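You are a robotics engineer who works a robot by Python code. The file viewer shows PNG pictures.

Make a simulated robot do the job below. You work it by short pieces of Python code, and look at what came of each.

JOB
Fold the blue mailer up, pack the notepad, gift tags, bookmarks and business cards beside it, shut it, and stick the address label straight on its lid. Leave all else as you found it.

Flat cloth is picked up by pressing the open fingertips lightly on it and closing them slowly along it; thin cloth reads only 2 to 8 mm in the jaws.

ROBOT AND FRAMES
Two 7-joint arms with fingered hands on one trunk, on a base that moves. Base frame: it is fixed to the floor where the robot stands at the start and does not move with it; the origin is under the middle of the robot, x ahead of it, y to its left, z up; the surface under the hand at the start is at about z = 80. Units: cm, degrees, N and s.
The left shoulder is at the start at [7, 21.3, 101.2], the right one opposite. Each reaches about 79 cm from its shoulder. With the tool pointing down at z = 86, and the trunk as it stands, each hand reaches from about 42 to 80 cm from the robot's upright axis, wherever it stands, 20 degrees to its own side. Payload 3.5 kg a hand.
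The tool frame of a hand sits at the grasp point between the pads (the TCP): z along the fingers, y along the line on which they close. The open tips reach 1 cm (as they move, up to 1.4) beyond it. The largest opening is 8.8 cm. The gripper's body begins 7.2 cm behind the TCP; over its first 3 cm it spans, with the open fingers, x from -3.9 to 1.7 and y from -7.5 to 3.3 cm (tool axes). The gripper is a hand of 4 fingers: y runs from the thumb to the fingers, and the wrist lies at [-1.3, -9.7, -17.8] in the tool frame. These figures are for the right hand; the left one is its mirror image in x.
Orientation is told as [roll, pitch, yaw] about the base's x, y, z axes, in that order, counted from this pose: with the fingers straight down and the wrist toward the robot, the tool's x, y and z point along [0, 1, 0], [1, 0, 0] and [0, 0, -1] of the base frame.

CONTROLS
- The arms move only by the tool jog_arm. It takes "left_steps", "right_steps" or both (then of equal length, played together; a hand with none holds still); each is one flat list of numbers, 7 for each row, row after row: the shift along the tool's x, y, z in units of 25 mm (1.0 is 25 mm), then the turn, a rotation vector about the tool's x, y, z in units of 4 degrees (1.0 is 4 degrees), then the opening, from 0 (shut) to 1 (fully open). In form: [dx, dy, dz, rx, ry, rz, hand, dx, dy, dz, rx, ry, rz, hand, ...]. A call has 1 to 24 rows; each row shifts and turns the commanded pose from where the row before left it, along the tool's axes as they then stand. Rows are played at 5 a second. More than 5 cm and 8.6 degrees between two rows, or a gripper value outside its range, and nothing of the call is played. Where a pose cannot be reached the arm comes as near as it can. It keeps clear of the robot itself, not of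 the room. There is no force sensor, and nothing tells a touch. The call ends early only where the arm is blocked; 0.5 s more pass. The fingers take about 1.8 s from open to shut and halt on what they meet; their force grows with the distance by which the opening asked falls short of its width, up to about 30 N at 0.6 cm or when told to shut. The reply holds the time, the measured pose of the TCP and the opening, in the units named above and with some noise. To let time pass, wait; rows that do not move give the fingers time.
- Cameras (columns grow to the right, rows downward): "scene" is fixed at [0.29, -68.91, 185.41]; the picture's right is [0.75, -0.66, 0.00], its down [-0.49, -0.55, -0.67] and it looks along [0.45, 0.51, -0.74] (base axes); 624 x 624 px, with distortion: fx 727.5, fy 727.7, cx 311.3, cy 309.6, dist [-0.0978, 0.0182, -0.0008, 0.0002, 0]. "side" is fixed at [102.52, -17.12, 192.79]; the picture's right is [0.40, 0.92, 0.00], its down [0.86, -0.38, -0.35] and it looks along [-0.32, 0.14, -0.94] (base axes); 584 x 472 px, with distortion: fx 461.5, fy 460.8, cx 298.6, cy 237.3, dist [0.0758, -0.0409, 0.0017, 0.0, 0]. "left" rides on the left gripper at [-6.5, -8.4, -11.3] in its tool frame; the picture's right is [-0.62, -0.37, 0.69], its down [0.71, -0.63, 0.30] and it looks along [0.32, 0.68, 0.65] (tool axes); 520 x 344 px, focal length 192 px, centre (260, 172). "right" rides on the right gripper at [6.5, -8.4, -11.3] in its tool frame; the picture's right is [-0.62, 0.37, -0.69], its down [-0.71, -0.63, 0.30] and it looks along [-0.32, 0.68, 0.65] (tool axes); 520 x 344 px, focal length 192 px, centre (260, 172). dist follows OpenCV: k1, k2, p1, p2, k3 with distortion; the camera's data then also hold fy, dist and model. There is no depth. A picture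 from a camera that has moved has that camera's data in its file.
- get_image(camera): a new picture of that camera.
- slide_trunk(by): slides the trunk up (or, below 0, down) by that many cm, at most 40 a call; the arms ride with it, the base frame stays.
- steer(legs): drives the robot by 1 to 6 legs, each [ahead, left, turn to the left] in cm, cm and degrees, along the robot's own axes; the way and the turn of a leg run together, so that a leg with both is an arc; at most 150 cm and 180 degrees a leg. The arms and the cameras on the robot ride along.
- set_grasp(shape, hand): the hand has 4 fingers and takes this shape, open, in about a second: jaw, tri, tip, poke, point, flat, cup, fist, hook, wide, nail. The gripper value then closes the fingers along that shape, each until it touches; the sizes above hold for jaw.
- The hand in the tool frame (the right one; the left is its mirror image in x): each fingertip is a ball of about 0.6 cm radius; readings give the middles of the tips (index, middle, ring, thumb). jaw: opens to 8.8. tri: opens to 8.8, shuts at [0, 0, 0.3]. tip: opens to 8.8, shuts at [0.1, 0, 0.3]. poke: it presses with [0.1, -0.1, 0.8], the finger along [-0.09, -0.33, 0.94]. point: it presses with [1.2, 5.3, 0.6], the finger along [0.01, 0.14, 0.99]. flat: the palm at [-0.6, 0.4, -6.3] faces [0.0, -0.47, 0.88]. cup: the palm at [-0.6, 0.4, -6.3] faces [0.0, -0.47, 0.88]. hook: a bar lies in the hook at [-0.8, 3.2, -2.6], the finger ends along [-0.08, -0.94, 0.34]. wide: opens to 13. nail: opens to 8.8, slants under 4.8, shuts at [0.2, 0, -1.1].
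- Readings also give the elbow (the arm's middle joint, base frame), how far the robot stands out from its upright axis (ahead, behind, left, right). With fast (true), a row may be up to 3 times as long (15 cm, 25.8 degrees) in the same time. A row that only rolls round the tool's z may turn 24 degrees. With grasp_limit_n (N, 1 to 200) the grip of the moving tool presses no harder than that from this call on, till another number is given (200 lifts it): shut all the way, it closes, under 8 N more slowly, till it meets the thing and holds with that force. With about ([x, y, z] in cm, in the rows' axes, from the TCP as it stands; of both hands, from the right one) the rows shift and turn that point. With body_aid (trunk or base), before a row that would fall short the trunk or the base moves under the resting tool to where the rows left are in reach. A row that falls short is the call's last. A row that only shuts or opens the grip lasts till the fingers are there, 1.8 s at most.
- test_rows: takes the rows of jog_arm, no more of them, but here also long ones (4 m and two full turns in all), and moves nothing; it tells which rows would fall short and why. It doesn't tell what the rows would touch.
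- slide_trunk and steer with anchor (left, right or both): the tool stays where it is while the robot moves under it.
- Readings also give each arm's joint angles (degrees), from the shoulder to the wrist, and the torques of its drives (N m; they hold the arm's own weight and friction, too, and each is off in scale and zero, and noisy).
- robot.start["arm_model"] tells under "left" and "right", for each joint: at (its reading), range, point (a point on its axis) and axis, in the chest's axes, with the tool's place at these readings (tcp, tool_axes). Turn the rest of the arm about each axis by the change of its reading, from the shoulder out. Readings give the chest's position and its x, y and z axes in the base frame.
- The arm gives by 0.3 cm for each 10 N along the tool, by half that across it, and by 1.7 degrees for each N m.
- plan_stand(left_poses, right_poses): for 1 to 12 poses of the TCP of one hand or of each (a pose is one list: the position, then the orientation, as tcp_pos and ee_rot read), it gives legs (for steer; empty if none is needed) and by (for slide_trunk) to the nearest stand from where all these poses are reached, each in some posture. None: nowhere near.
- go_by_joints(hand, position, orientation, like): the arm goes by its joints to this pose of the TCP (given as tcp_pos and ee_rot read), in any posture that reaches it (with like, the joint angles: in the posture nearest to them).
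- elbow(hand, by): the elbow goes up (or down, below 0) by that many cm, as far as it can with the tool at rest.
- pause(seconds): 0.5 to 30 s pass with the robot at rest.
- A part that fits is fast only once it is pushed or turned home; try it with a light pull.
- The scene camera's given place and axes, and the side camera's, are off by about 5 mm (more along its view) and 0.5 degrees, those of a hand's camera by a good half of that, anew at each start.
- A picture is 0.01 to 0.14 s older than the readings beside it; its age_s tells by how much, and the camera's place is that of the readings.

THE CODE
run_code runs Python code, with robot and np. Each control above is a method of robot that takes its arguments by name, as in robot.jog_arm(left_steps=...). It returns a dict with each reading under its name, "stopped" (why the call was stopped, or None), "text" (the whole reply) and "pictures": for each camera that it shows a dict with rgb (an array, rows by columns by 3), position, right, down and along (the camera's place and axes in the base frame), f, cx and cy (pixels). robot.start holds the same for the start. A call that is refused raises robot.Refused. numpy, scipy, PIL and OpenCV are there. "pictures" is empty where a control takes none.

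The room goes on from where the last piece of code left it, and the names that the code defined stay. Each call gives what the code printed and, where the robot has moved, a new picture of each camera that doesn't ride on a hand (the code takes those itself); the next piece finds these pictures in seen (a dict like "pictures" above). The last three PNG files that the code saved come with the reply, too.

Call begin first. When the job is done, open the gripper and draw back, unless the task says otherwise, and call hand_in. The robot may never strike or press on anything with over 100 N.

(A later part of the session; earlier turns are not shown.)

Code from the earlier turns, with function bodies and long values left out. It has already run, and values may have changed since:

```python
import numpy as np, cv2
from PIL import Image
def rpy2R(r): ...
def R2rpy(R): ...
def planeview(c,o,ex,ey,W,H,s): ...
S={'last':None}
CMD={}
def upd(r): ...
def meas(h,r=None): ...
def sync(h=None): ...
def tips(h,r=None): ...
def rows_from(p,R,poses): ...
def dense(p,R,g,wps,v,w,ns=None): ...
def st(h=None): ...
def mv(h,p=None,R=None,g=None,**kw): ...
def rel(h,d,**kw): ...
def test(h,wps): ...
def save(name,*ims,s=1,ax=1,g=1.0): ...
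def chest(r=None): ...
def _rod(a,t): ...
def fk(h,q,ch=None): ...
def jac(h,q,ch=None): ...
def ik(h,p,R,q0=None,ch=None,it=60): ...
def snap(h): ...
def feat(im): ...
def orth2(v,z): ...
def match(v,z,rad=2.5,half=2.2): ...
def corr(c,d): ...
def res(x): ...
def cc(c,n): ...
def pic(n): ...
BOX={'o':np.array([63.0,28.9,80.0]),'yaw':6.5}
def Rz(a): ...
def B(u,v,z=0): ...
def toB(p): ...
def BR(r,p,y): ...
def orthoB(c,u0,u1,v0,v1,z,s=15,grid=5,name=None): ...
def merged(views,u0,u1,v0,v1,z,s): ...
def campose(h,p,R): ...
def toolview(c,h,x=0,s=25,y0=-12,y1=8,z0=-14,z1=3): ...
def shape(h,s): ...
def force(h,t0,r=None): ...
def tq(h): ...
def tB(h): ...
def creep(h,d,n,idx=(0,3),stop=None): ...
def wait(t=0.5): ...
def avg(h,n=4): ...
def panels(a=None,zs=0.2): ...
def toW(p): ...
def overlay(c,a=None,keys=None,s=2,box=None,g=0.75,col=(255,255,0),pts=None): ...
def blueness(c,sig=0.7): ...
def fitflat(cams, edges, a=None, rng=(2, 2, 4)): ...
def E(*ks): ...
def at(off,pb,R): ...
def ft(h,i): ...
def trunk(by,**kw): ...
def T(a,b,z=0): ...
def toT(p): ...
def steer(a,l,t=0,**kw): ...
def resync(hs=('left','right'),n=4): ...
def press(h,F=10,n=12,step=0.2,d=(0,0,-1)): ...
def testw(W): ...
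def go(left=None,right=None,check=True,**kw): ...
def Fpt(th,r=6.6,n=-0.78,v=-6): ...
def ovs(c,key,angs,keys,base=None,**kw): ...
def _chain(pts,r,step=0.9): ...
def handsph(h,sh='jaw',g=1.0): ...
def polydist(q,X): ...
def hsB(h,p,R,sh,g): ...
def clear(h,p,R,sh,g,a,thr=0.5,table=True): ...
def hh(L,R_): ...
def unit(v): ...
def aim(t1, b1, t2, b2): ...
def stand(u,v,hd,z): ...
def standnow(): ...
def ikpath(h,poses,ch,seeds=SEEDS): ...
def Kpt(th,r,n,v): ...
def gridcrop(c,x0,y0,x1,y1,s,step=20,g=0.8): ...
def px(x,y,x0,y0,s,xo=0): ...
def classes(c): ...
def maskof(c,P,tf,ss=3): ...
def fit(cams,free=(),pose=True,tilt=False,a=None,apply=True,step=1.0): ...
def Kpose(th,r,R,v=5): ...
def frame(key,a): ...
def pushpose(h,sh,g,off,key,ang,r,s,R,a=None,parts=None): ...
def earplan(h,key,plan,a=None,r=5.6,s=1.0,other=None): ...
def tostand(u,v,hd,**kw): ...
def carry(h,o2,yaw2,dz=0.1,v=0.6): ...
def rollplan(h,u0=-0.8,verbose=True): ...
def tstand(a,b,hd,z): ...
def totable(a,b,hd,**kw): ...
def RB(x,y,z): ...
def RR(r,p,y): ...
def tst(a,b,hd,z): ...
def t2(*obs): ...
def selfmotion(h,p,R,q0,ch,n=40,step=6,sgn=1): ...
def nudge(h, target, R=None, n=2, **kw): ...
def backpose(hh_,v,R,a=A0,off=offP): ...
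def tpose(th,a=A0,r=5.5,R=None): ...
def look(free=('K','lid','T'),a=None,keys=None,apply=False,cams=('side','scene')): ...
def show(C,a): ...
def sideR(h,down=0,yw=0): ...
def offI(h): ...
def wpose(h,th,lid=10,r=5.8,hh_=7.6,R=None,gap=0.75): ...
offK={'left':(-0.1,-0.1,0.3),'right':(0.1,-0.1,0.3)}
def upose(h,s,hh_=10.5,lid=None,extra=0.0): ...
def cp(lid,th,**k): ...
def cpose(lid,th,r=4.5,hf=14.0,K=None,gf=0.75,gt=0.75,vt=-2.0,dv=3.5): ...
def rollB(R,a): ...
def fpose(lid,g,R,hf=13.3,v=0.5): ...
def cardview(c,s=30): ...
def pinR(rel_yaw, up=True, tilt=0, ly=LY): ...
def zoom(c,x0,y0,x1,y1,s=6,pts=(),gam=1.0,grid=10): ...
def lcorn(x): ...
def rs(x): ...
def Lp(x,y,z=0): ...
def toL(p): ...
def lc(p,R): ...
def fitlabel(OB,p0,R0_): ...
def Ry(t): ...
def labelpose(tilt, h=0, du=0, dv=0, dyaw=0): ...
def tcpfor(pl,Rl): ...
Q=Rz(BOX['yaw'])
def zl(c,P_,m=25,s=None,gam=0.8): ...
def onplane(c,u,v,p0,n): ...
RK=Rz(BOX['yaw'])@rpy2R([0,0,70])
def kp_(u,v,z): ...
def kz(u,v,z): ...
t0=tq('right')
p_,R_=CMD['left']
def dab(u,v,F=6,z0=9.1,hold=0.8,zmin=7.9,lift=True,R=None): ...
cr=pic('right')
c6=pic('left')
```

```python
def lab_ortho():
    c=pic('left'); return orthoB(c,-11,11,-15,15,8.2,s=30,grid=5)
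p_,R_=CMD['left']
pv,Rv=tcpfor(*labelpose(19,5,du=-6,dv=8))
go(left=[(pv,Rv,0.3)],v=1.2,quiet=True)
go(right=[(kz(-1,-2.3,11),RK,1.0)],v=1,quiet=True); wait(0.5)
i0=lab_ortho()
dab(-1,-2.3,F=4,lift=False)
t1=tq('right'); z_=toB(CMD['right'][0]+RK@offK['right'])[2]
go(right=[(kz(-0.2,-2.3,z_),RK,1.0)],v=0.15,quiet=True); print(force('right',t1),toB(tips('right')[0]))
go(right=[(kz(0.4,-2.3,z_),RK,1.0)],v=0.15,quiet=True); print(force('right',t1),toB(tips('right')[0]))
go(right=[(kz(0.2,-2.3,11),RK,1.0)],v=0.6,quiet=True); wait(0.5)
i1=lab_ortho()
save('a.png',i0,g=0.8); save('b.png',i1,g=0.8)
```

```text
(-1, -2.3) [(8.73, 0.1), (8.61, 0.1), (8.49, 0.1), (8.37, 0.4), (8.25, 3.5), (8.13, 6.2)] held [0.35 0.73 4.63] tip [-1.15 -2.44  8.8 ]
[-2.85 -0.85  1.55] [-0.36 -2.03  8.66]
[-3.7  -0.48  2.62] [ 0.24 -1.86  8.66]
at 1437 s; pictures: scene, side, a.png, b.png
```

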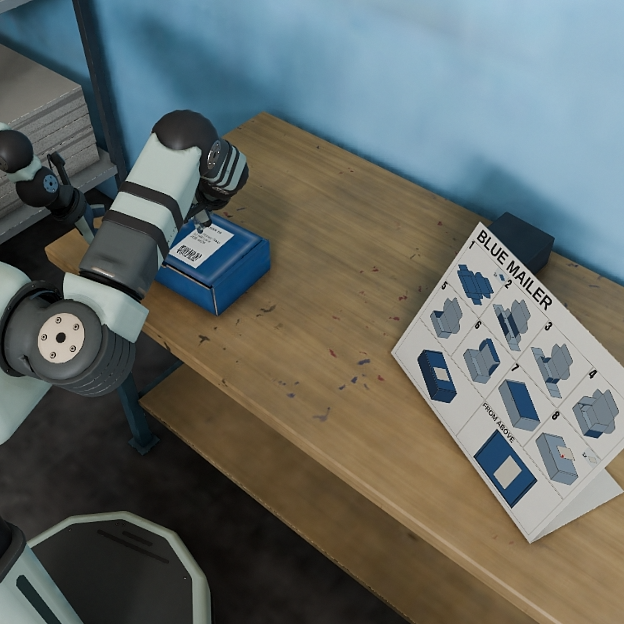

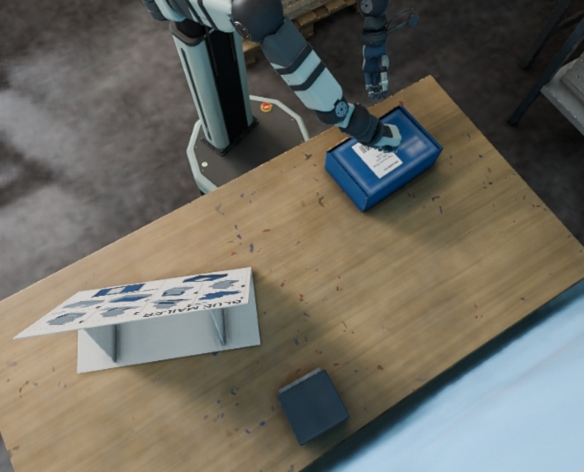

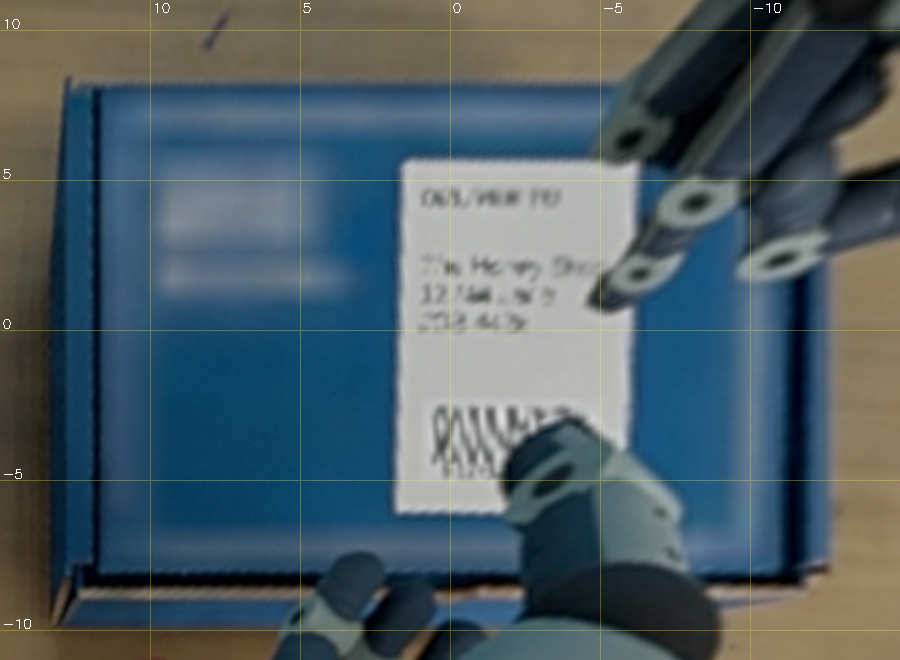

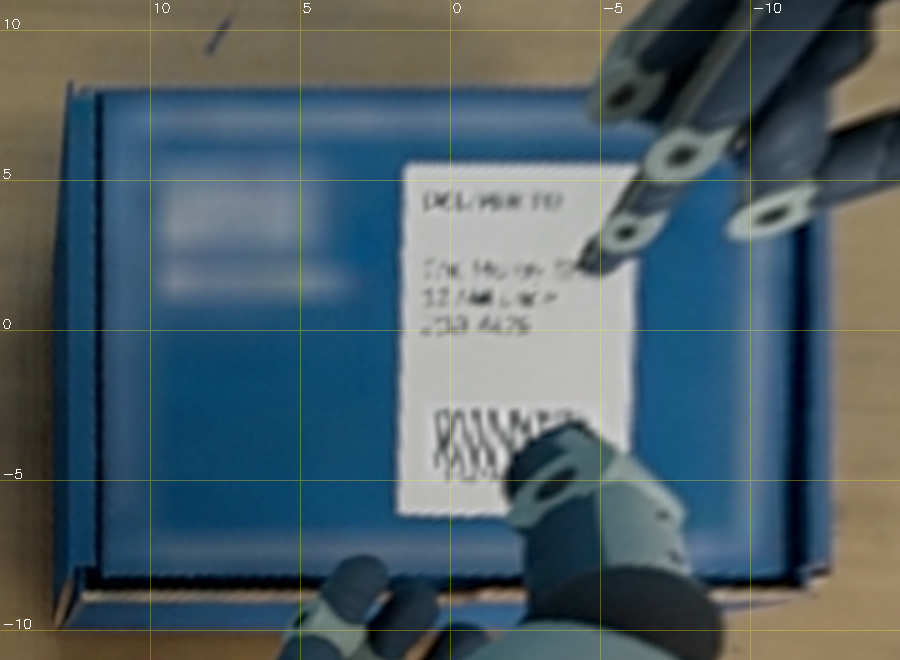

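```python
for u,v in [(2,-1),(2,-3.6),(-2.4,-3.6),(-2.4,-1)]:
    dab(u,v,F=6,zmin=7.7)
go(right=[(kz(-2,-6,14),RK,1.0),(kz(2,-22,13),RK,1.0)],v=1.4,quiet=True); wait(3)
cr=pic('right'); c6=pic('left'); st()
save('a.png',cr['rgb'],s=2); save('b.png',c6['rgb'],s=2)
```

```text
(2, -1) [(8.73, -0.3), (8.61, -0.1), (8.49, 2.6), (8.37, 3.1), (8.25, 3.2), (8.13, 5.6), (8.01, 9.8)] held [-1.19 -1.65  9.23] tip [ 1.91 -1.    8.74]
(2, -3.6) [(8.73, 0.5), (8.61, 0.6), (8.49, 0.7), (8.37, 3.2), (8.25, 5.3), (8.13, 5.7), (8.01, 8.4)] held [-1.05  1.1   7.98] tip [ 2.   -3.42  8.84]
(-2.4, -3.6) [(8.73, -1.3), (8.61, -1.7), (8.49, -0.7), (8.37, -0.4), (8.25, 2.4), (8.13, 4.5), (8.01, 4.6), (7.89, 5.7), (7.77, 5.6), (7.65, 7.7)] held [1.53 2.48 4.99] tip [-2.84 -4.02  8.73]
(-2.4, -1) [(8.73, -0.2), (8.61, 1.1), (8.49, 0.3), (8.37, 1.1), (8.25, 3.9), (8.13, 6.0), (8.01, 7.5)] held [0.84 1.86 5.66] tip [-2.39 -0.75  8.54]
L [42.95 33.13 96.43] [ -8.9  70.1 158. ] w 2.52 err [ 0.1  -0.15 -0.03] 0.2 q [102, 35, 73, 122, 54, 23, 131]
R [60.9   8.3  93.49] [ 0.   0.  82.5] w 0.0 err [ 0.14 -0.15  0.19] 0.1 q [125, 22, -6, 86, -32, -24, -63]
at 1477 s; pictures: scene, side, a.png, b.png
```

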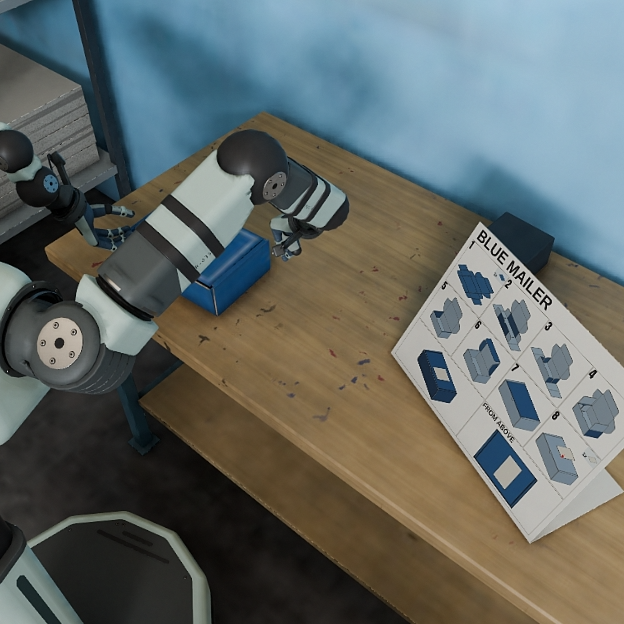

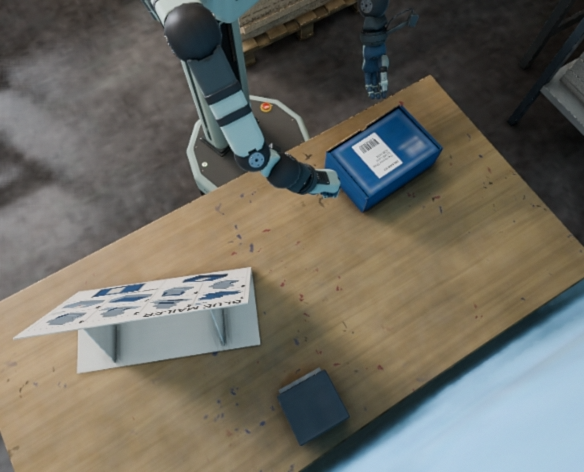

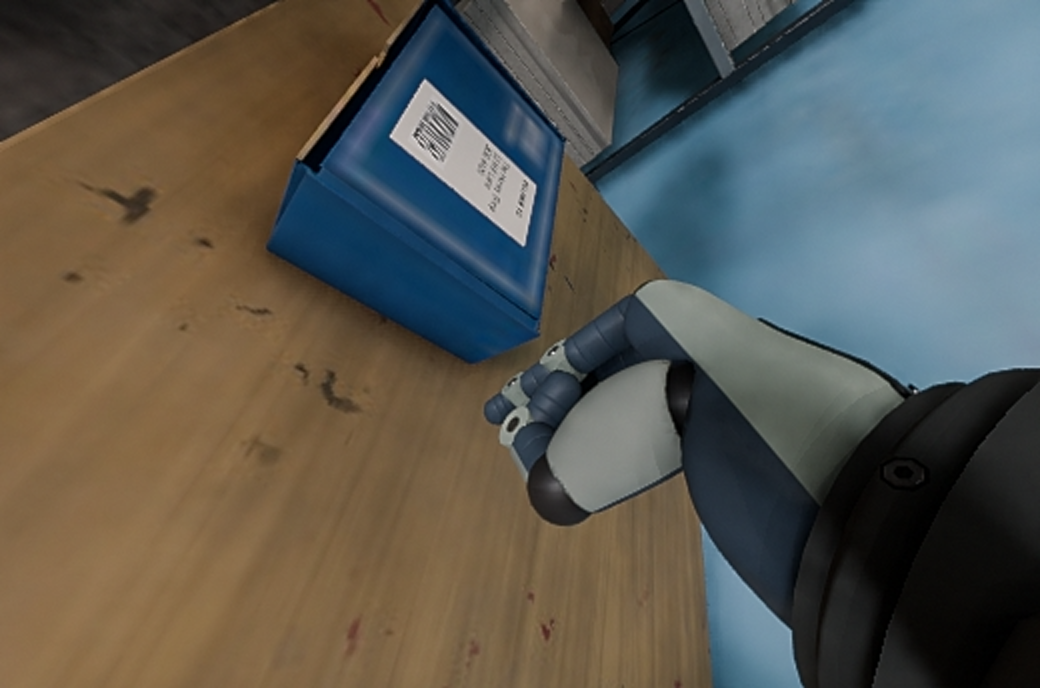

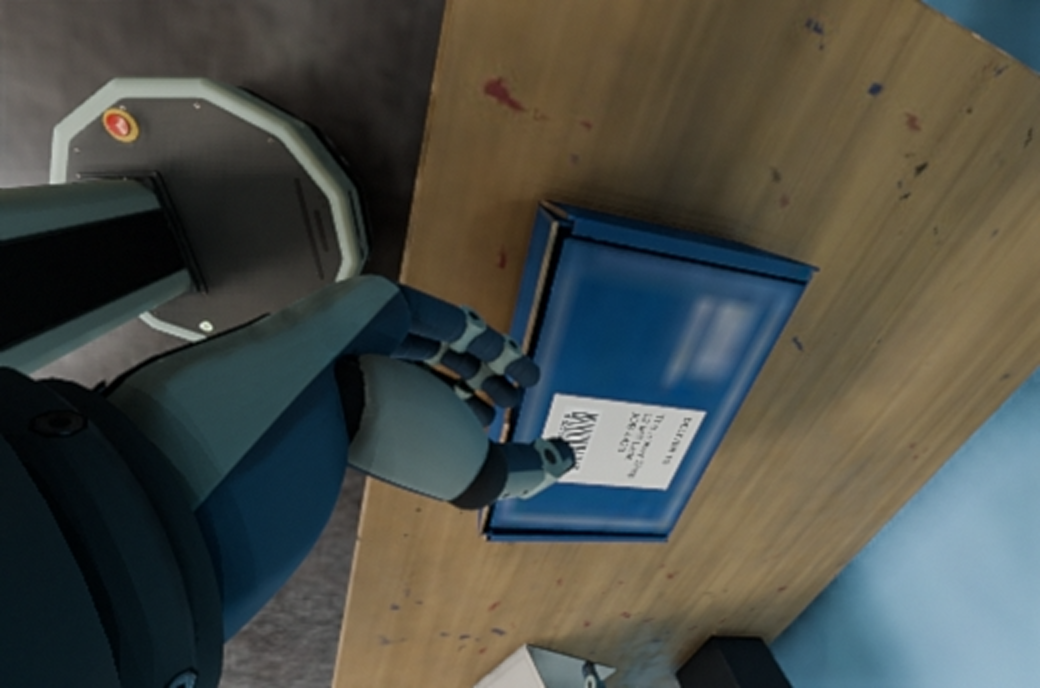

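```python
RF=pinR(-12,tilt=15,ly=BOX['yaw'])
offI_=np.array([-0.5,0.6,0.3])
def lp_(u,v,z): return B(u,v,z)-RF@offI_
go(left=[(lp_(-13,5,13),RF,0.0),(lp_(-11.5,4,6.7),RF,0.0)],v=0.9,quiet=True,grasp_limit_n=7)
go(right=[(kz(2,-10,14),RK,1.0),(kz(3,-2.3,11),RK,1.0)],v=1.2,quiet=True); wait(0.5)
cr=pic('right'); st()
print([toB(p) for p in tips('left')])
save('a.png',orthoB(cr,-13,3,-15,15,8.0,s=30,grid=1),g=0.8)
```

```text
L [42.07 30.32 87.34] [  12.5   74.8 -167.1] w 0.01 err [ 0.11  0.   -0.04] 0.2 q [86, 28, 66, 118, 42, 46, 140]
R [57.88 27.64 91.6 ] [ 0.   0.  82.5] w 0.0 err [ 0.39 -0.26  0.3 ] 0.1 q [113, 2, 10, 71, -22, -19, -45]
[array([-11.32,   3.95,   6.99]), array([-11.69,   2.63,   7.23]), array([-12.17,   1.28,   7.25]), array([-11.4 ,   3.39,   7.69])]
at 1486 s; pictures: scene, side, a.png
```

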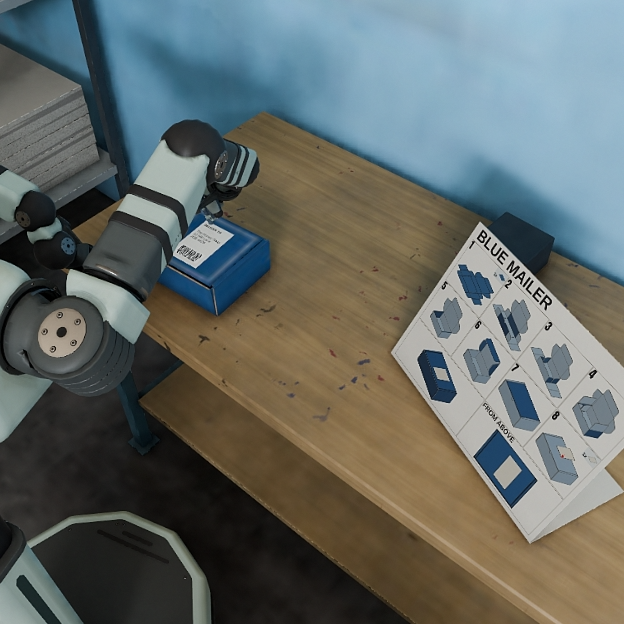

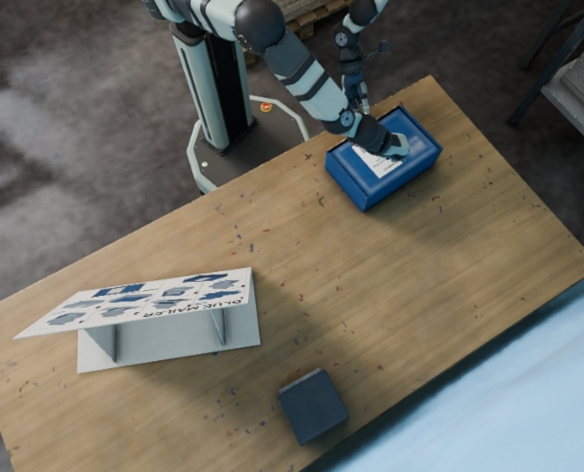

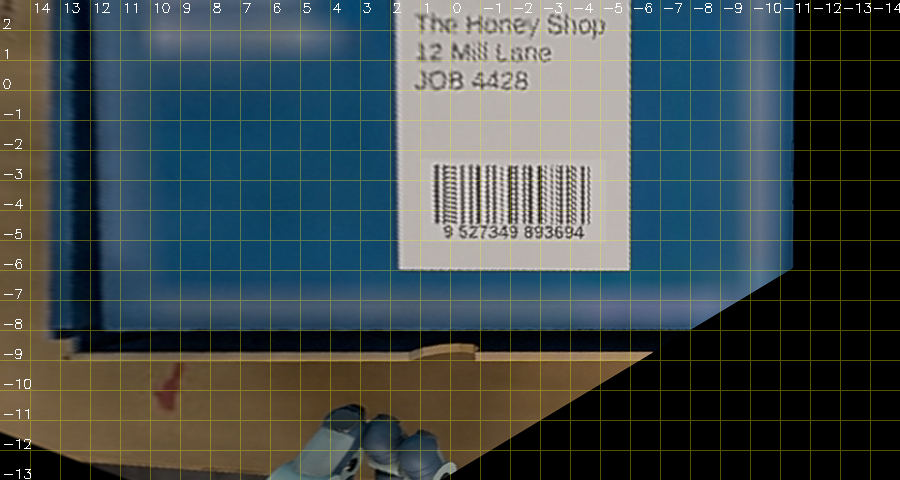

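```python
dab(3,-2.3,F=6,lift=False)
go(left=[(lp_(-10.3,4,6.1),RF,0.0)],v=0.3,quiet=True)
go(left=[(lp_(-10.0,4,6.1),RF,0.0)],v=0.2,quiet=True)
t0l=tq('left'); ims=[]
for u in (-9.7,-9.5,-9.3,-9.1):
    go(left=[(lp_(u,4,6.1),RF,0.0)],v=0.15,quiet=True)
    f=Q.T@force('left',t0l); print(u,f,toB(tips('left')[0]),toB(tips('left')[3]))
    if abs(f[0])>3.5: break
cr=pic('right'); save('a.png',orthoB(cr,-13,3,-15,15,8.0,s=30,grid=1),g=0.8)
go(left=[(lp_(-11,4,6.1),RF,0.0)],v=0.3,quiet=True); wait(1)
cr=pic('right'); save('b.png',orthoB(cr,-13,3,-15,15,8.0,s=30,grid=1),g=0.8)
```

```text
(3, -2.3) [(8.73, -0.2), (8.61, 0.1), (8.49, 0.1), (8.37, 0.1), (8.25, 2.1), (8.13, 5.7), (8.01, 8.9)] held [-0.29  0.83  7.66] tip [ 3.08 -2.26  8.75]
-9.7 [-0.29 -0.08 -1.11] [-9.72  3.9   6.3 ] [-9.8   3.35  7.  ]
-9.5 [-3.14  0.85  1.16] [-9.64  4.06  6.32] [-9.72  3.5   7.02]
-9.3 [-1.52  0.74 -1.87] [-9.32  4.02  6.28] [-9.4   3.46  6.98]
-9.1 [-2.72  1.75 -1.4 ] [-9.19  3.9   6.39] [-9.27  3.34  7.09]
at 1501 s; pictures: scene, side, a.png, b.png
```

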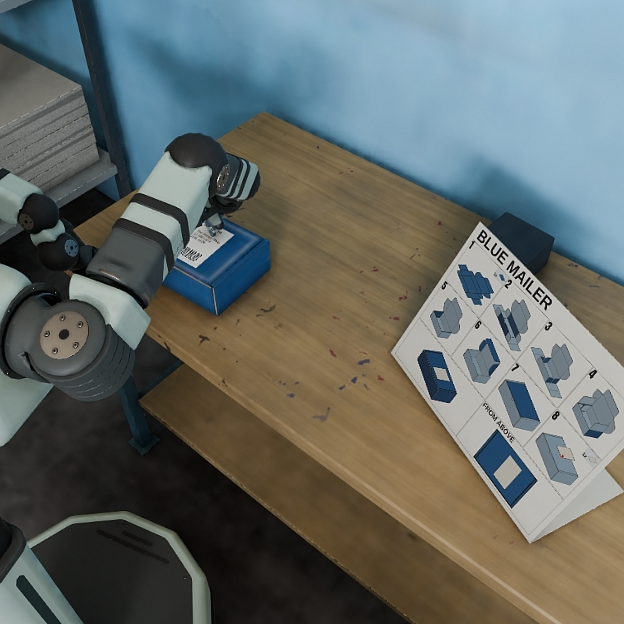

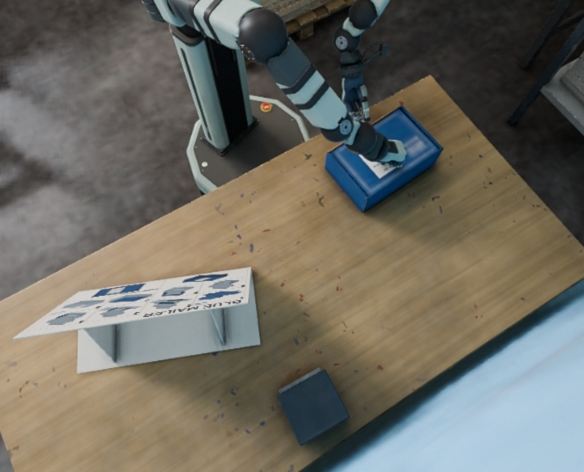

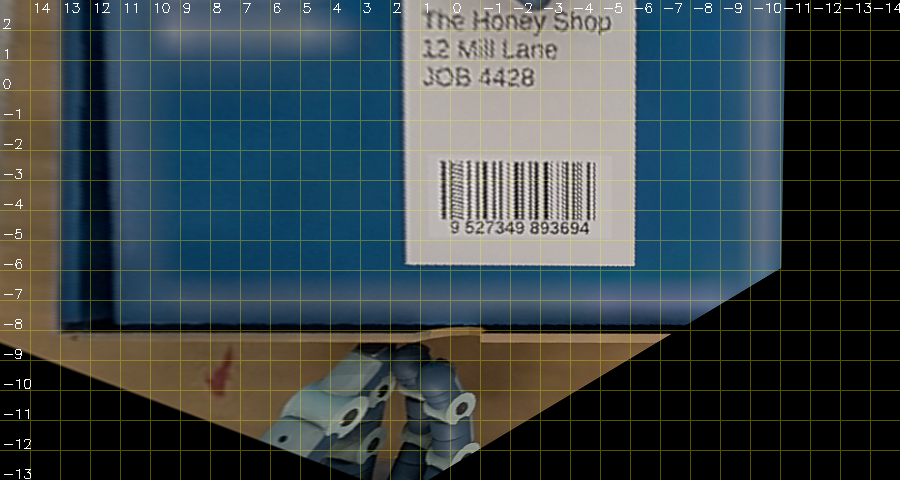

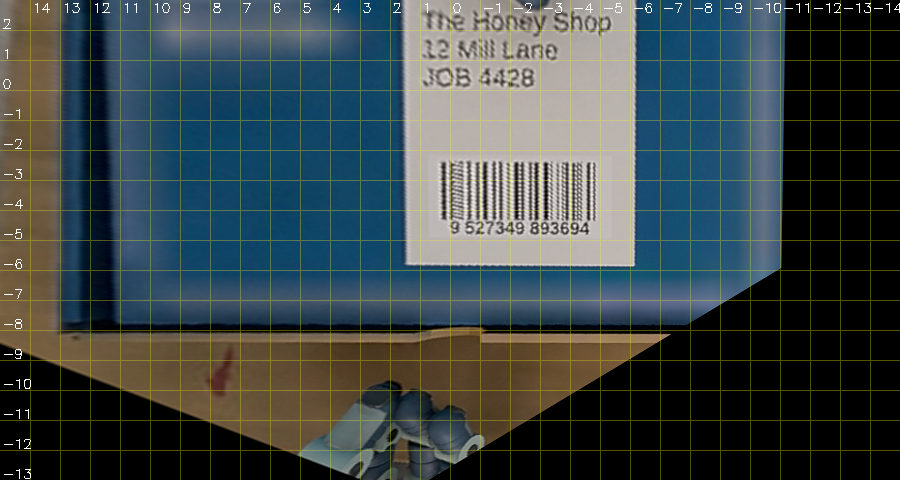

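```python
go(right=[(kz(3,-2.3,10),RK,1.0)],v=0.4,quiet=True)
go(left=[(lp_(-13,5,8),RF,0.0),(lp_(-13,9,16),RF,0.4)],right=[(kz(2,-4,13),RK,1.0),(kz(1,-7,16),RK,1.0)],v=1.0,quiet=True)
wait(10)
cr=pic('right'); c6=pic('left')
save('a.png',orthoB(cr,-11,11,-15,15,8.2,s=30,grid=5),g=0.8)
go(right=[(kz(2,-22,14),RK,1.0),(kz(4,-26,5),RK,1.0)],v=1.3,quiet=True); wait(0.5)
cr=pic('right'); save('b.png',cr['rgb'],s=2); save('c.png',c6['rgb'],s=2)
```

```text
at 1521 s; pictures: scene, side, a.png, b.png, c.png
```

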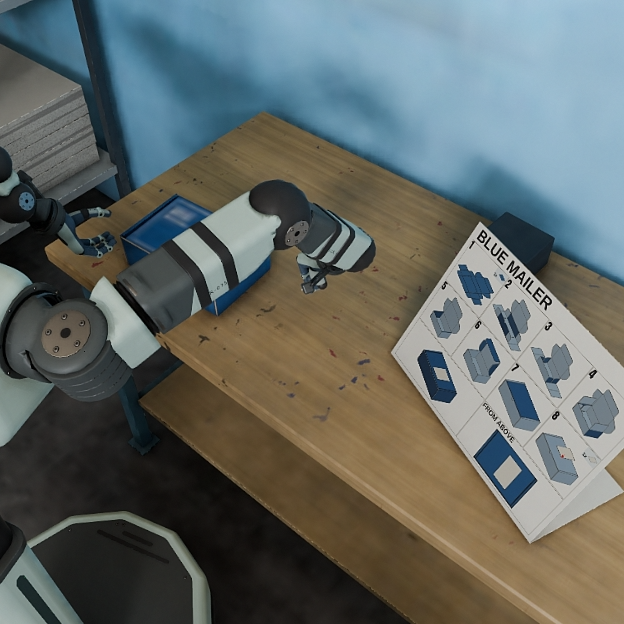

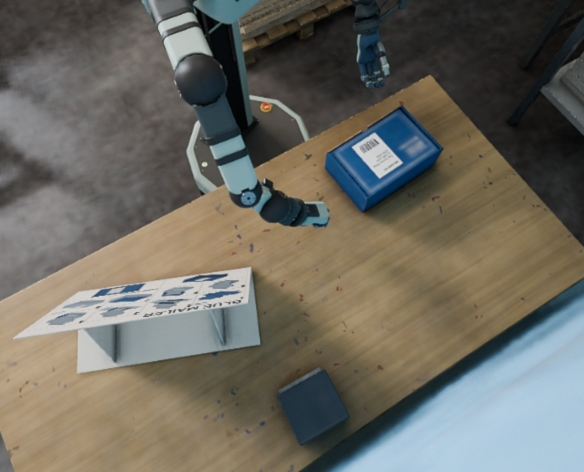

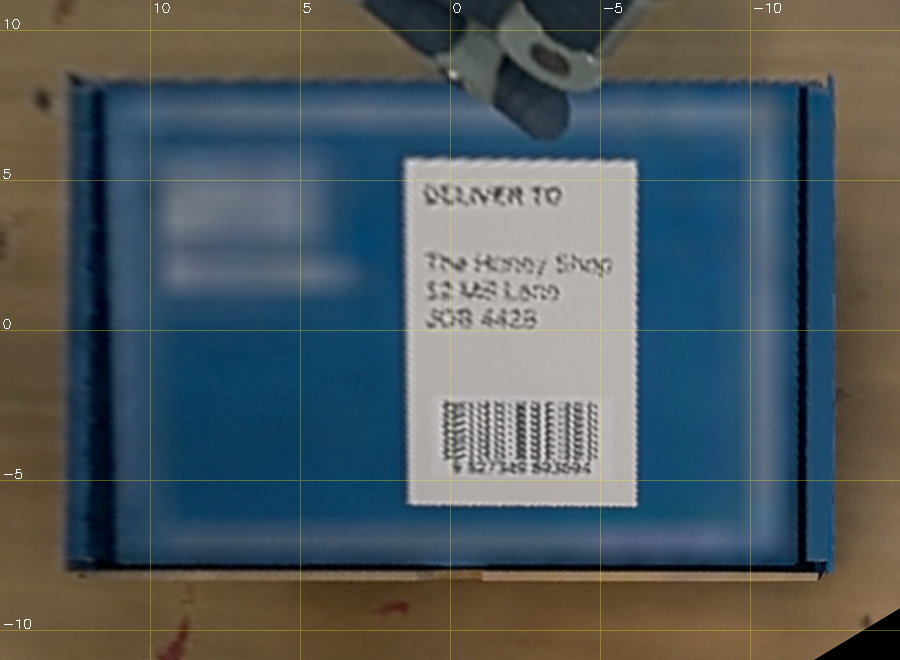

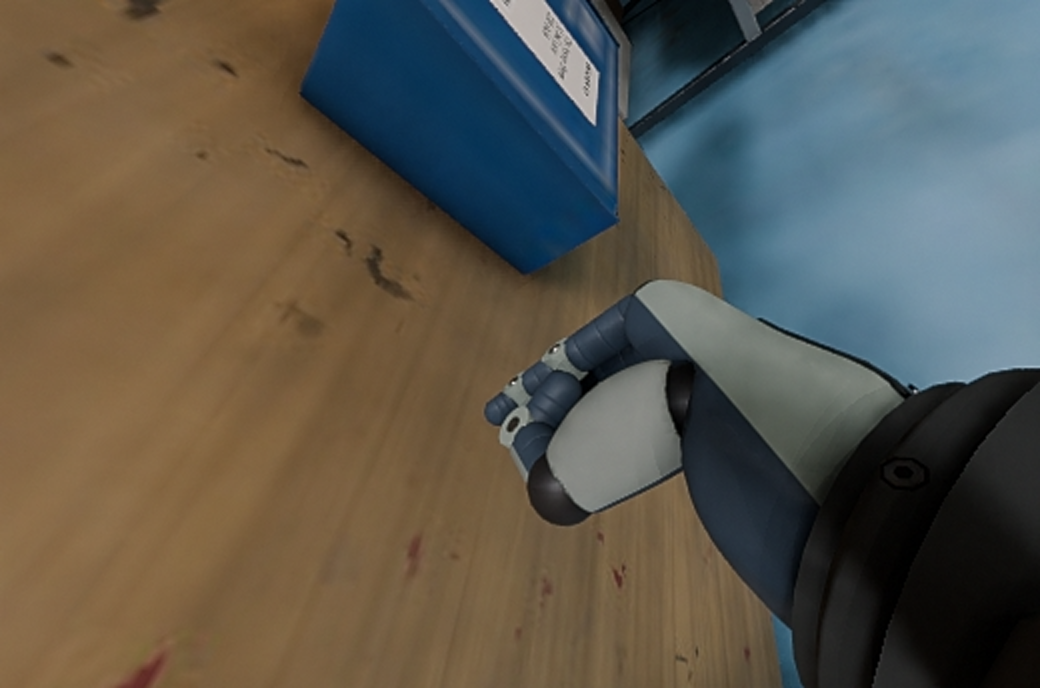

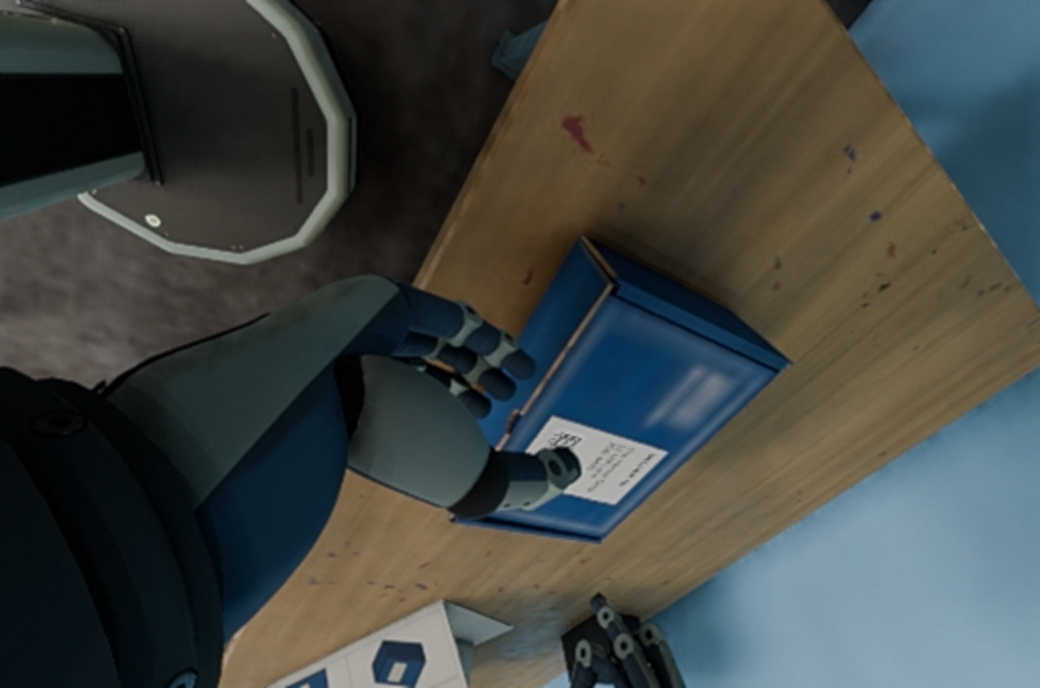

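```python
go(right=[(kz(2,-25,16),RK,1.0),(B(-6,-24,23),Rz(BOX['yaw'])@rpy2R([0,0,25]),1.0)],v=1.5,quiet=True)
shape('right','jaw')
go(left=[(lp_(-13,14,20),RF,1.0)],v=1.2,quiet=True)
steer(-20,0,0); resync(); wait(5); st()
cs=pic('side'); cn=pic('scene')
save('a.png',robot.start['pictures']['side']['rgb'],cs['rgb'])
save('b.png',robot.start['pictures']['scene']['rgb'],cn['rgb'])
Image.fromarray(zoom(cn,105,180,290,325,5,[],0.8,grid=50)).save('c.png')
```

```text
steer None [-17.87, -1.65, 25.4]
L [ 20.5   31.46 100.56] [  11.7   74.8 -167.9] w 8.33 err [ 0.02  0.01 -0.01] 0.1 q [108, 52, 73, 133, 56, 24, 143]
R [ 36.19  -3.79 103.19] [ 0.1  0.2 37.7] w 8.5 err [ 0.02  0.01 -0.01] 0.1 q [158, 12, -12, 126, -11, 3, -27]
at 1537 s; pictures: scene, side, a.png, b.png, c.png
```

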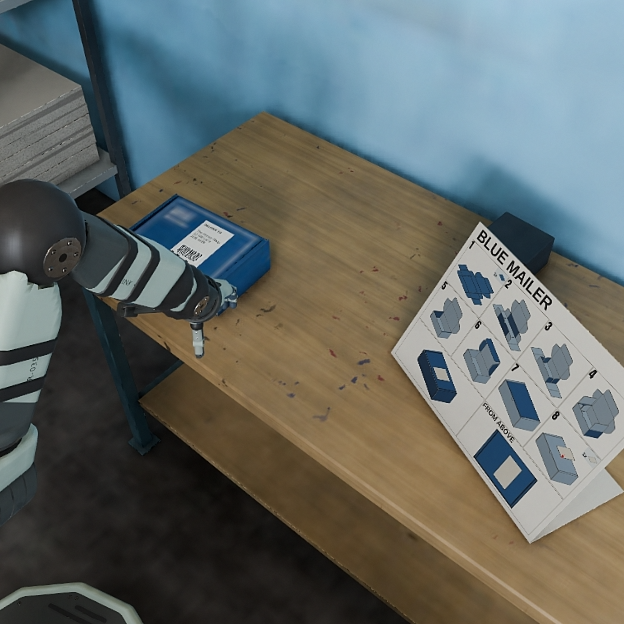

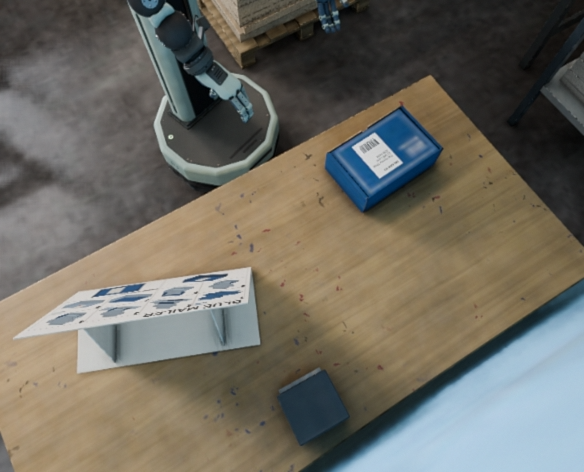

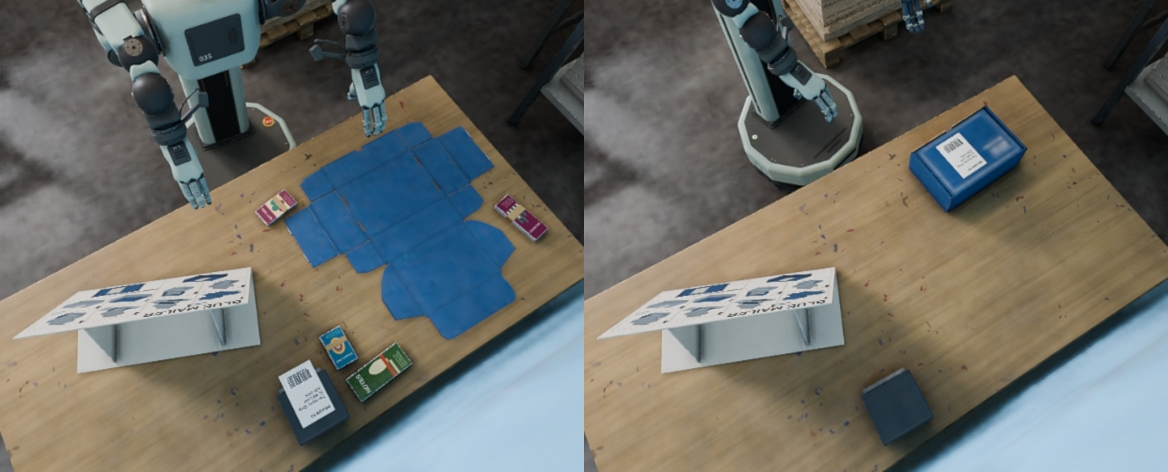

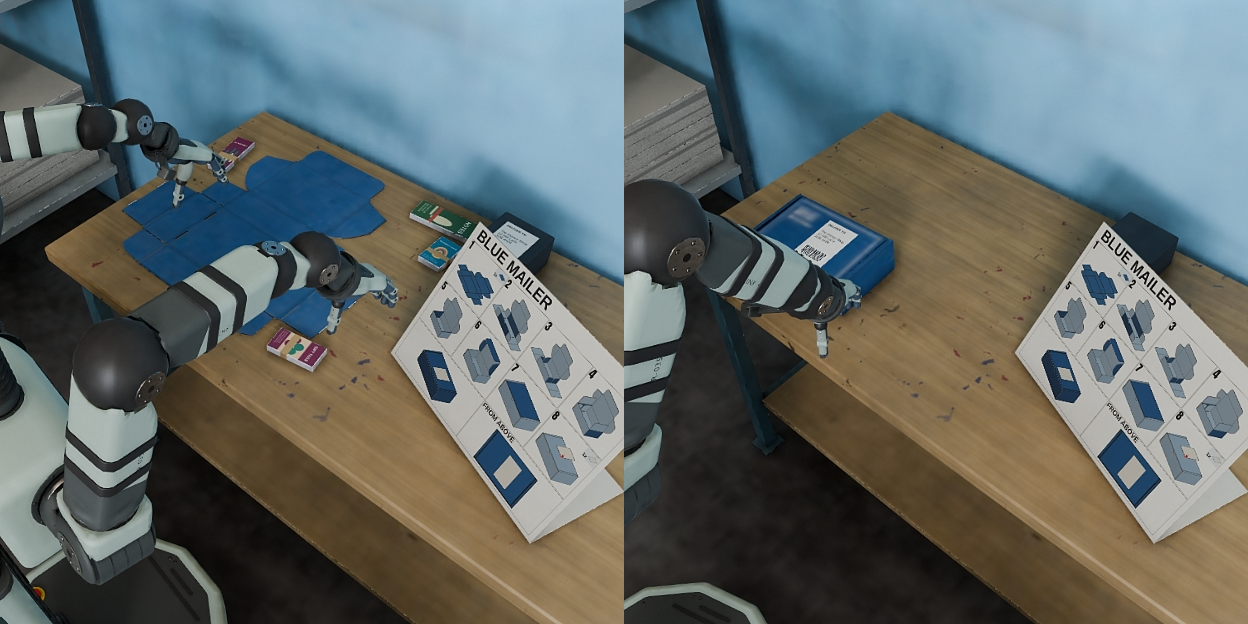

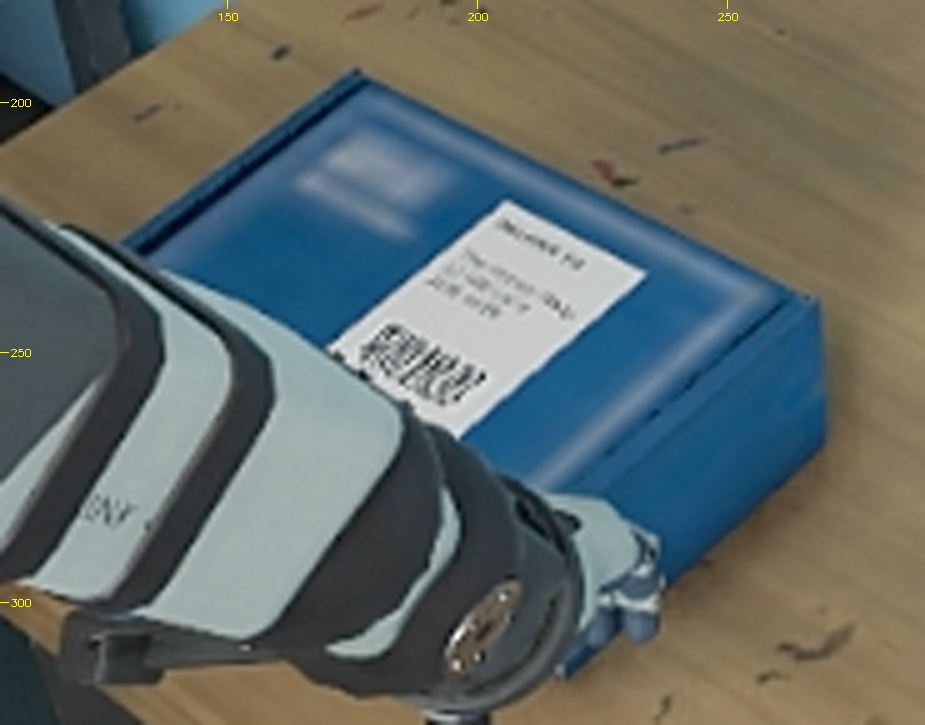

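Request:
hand_in()

```text
Handed in.
```

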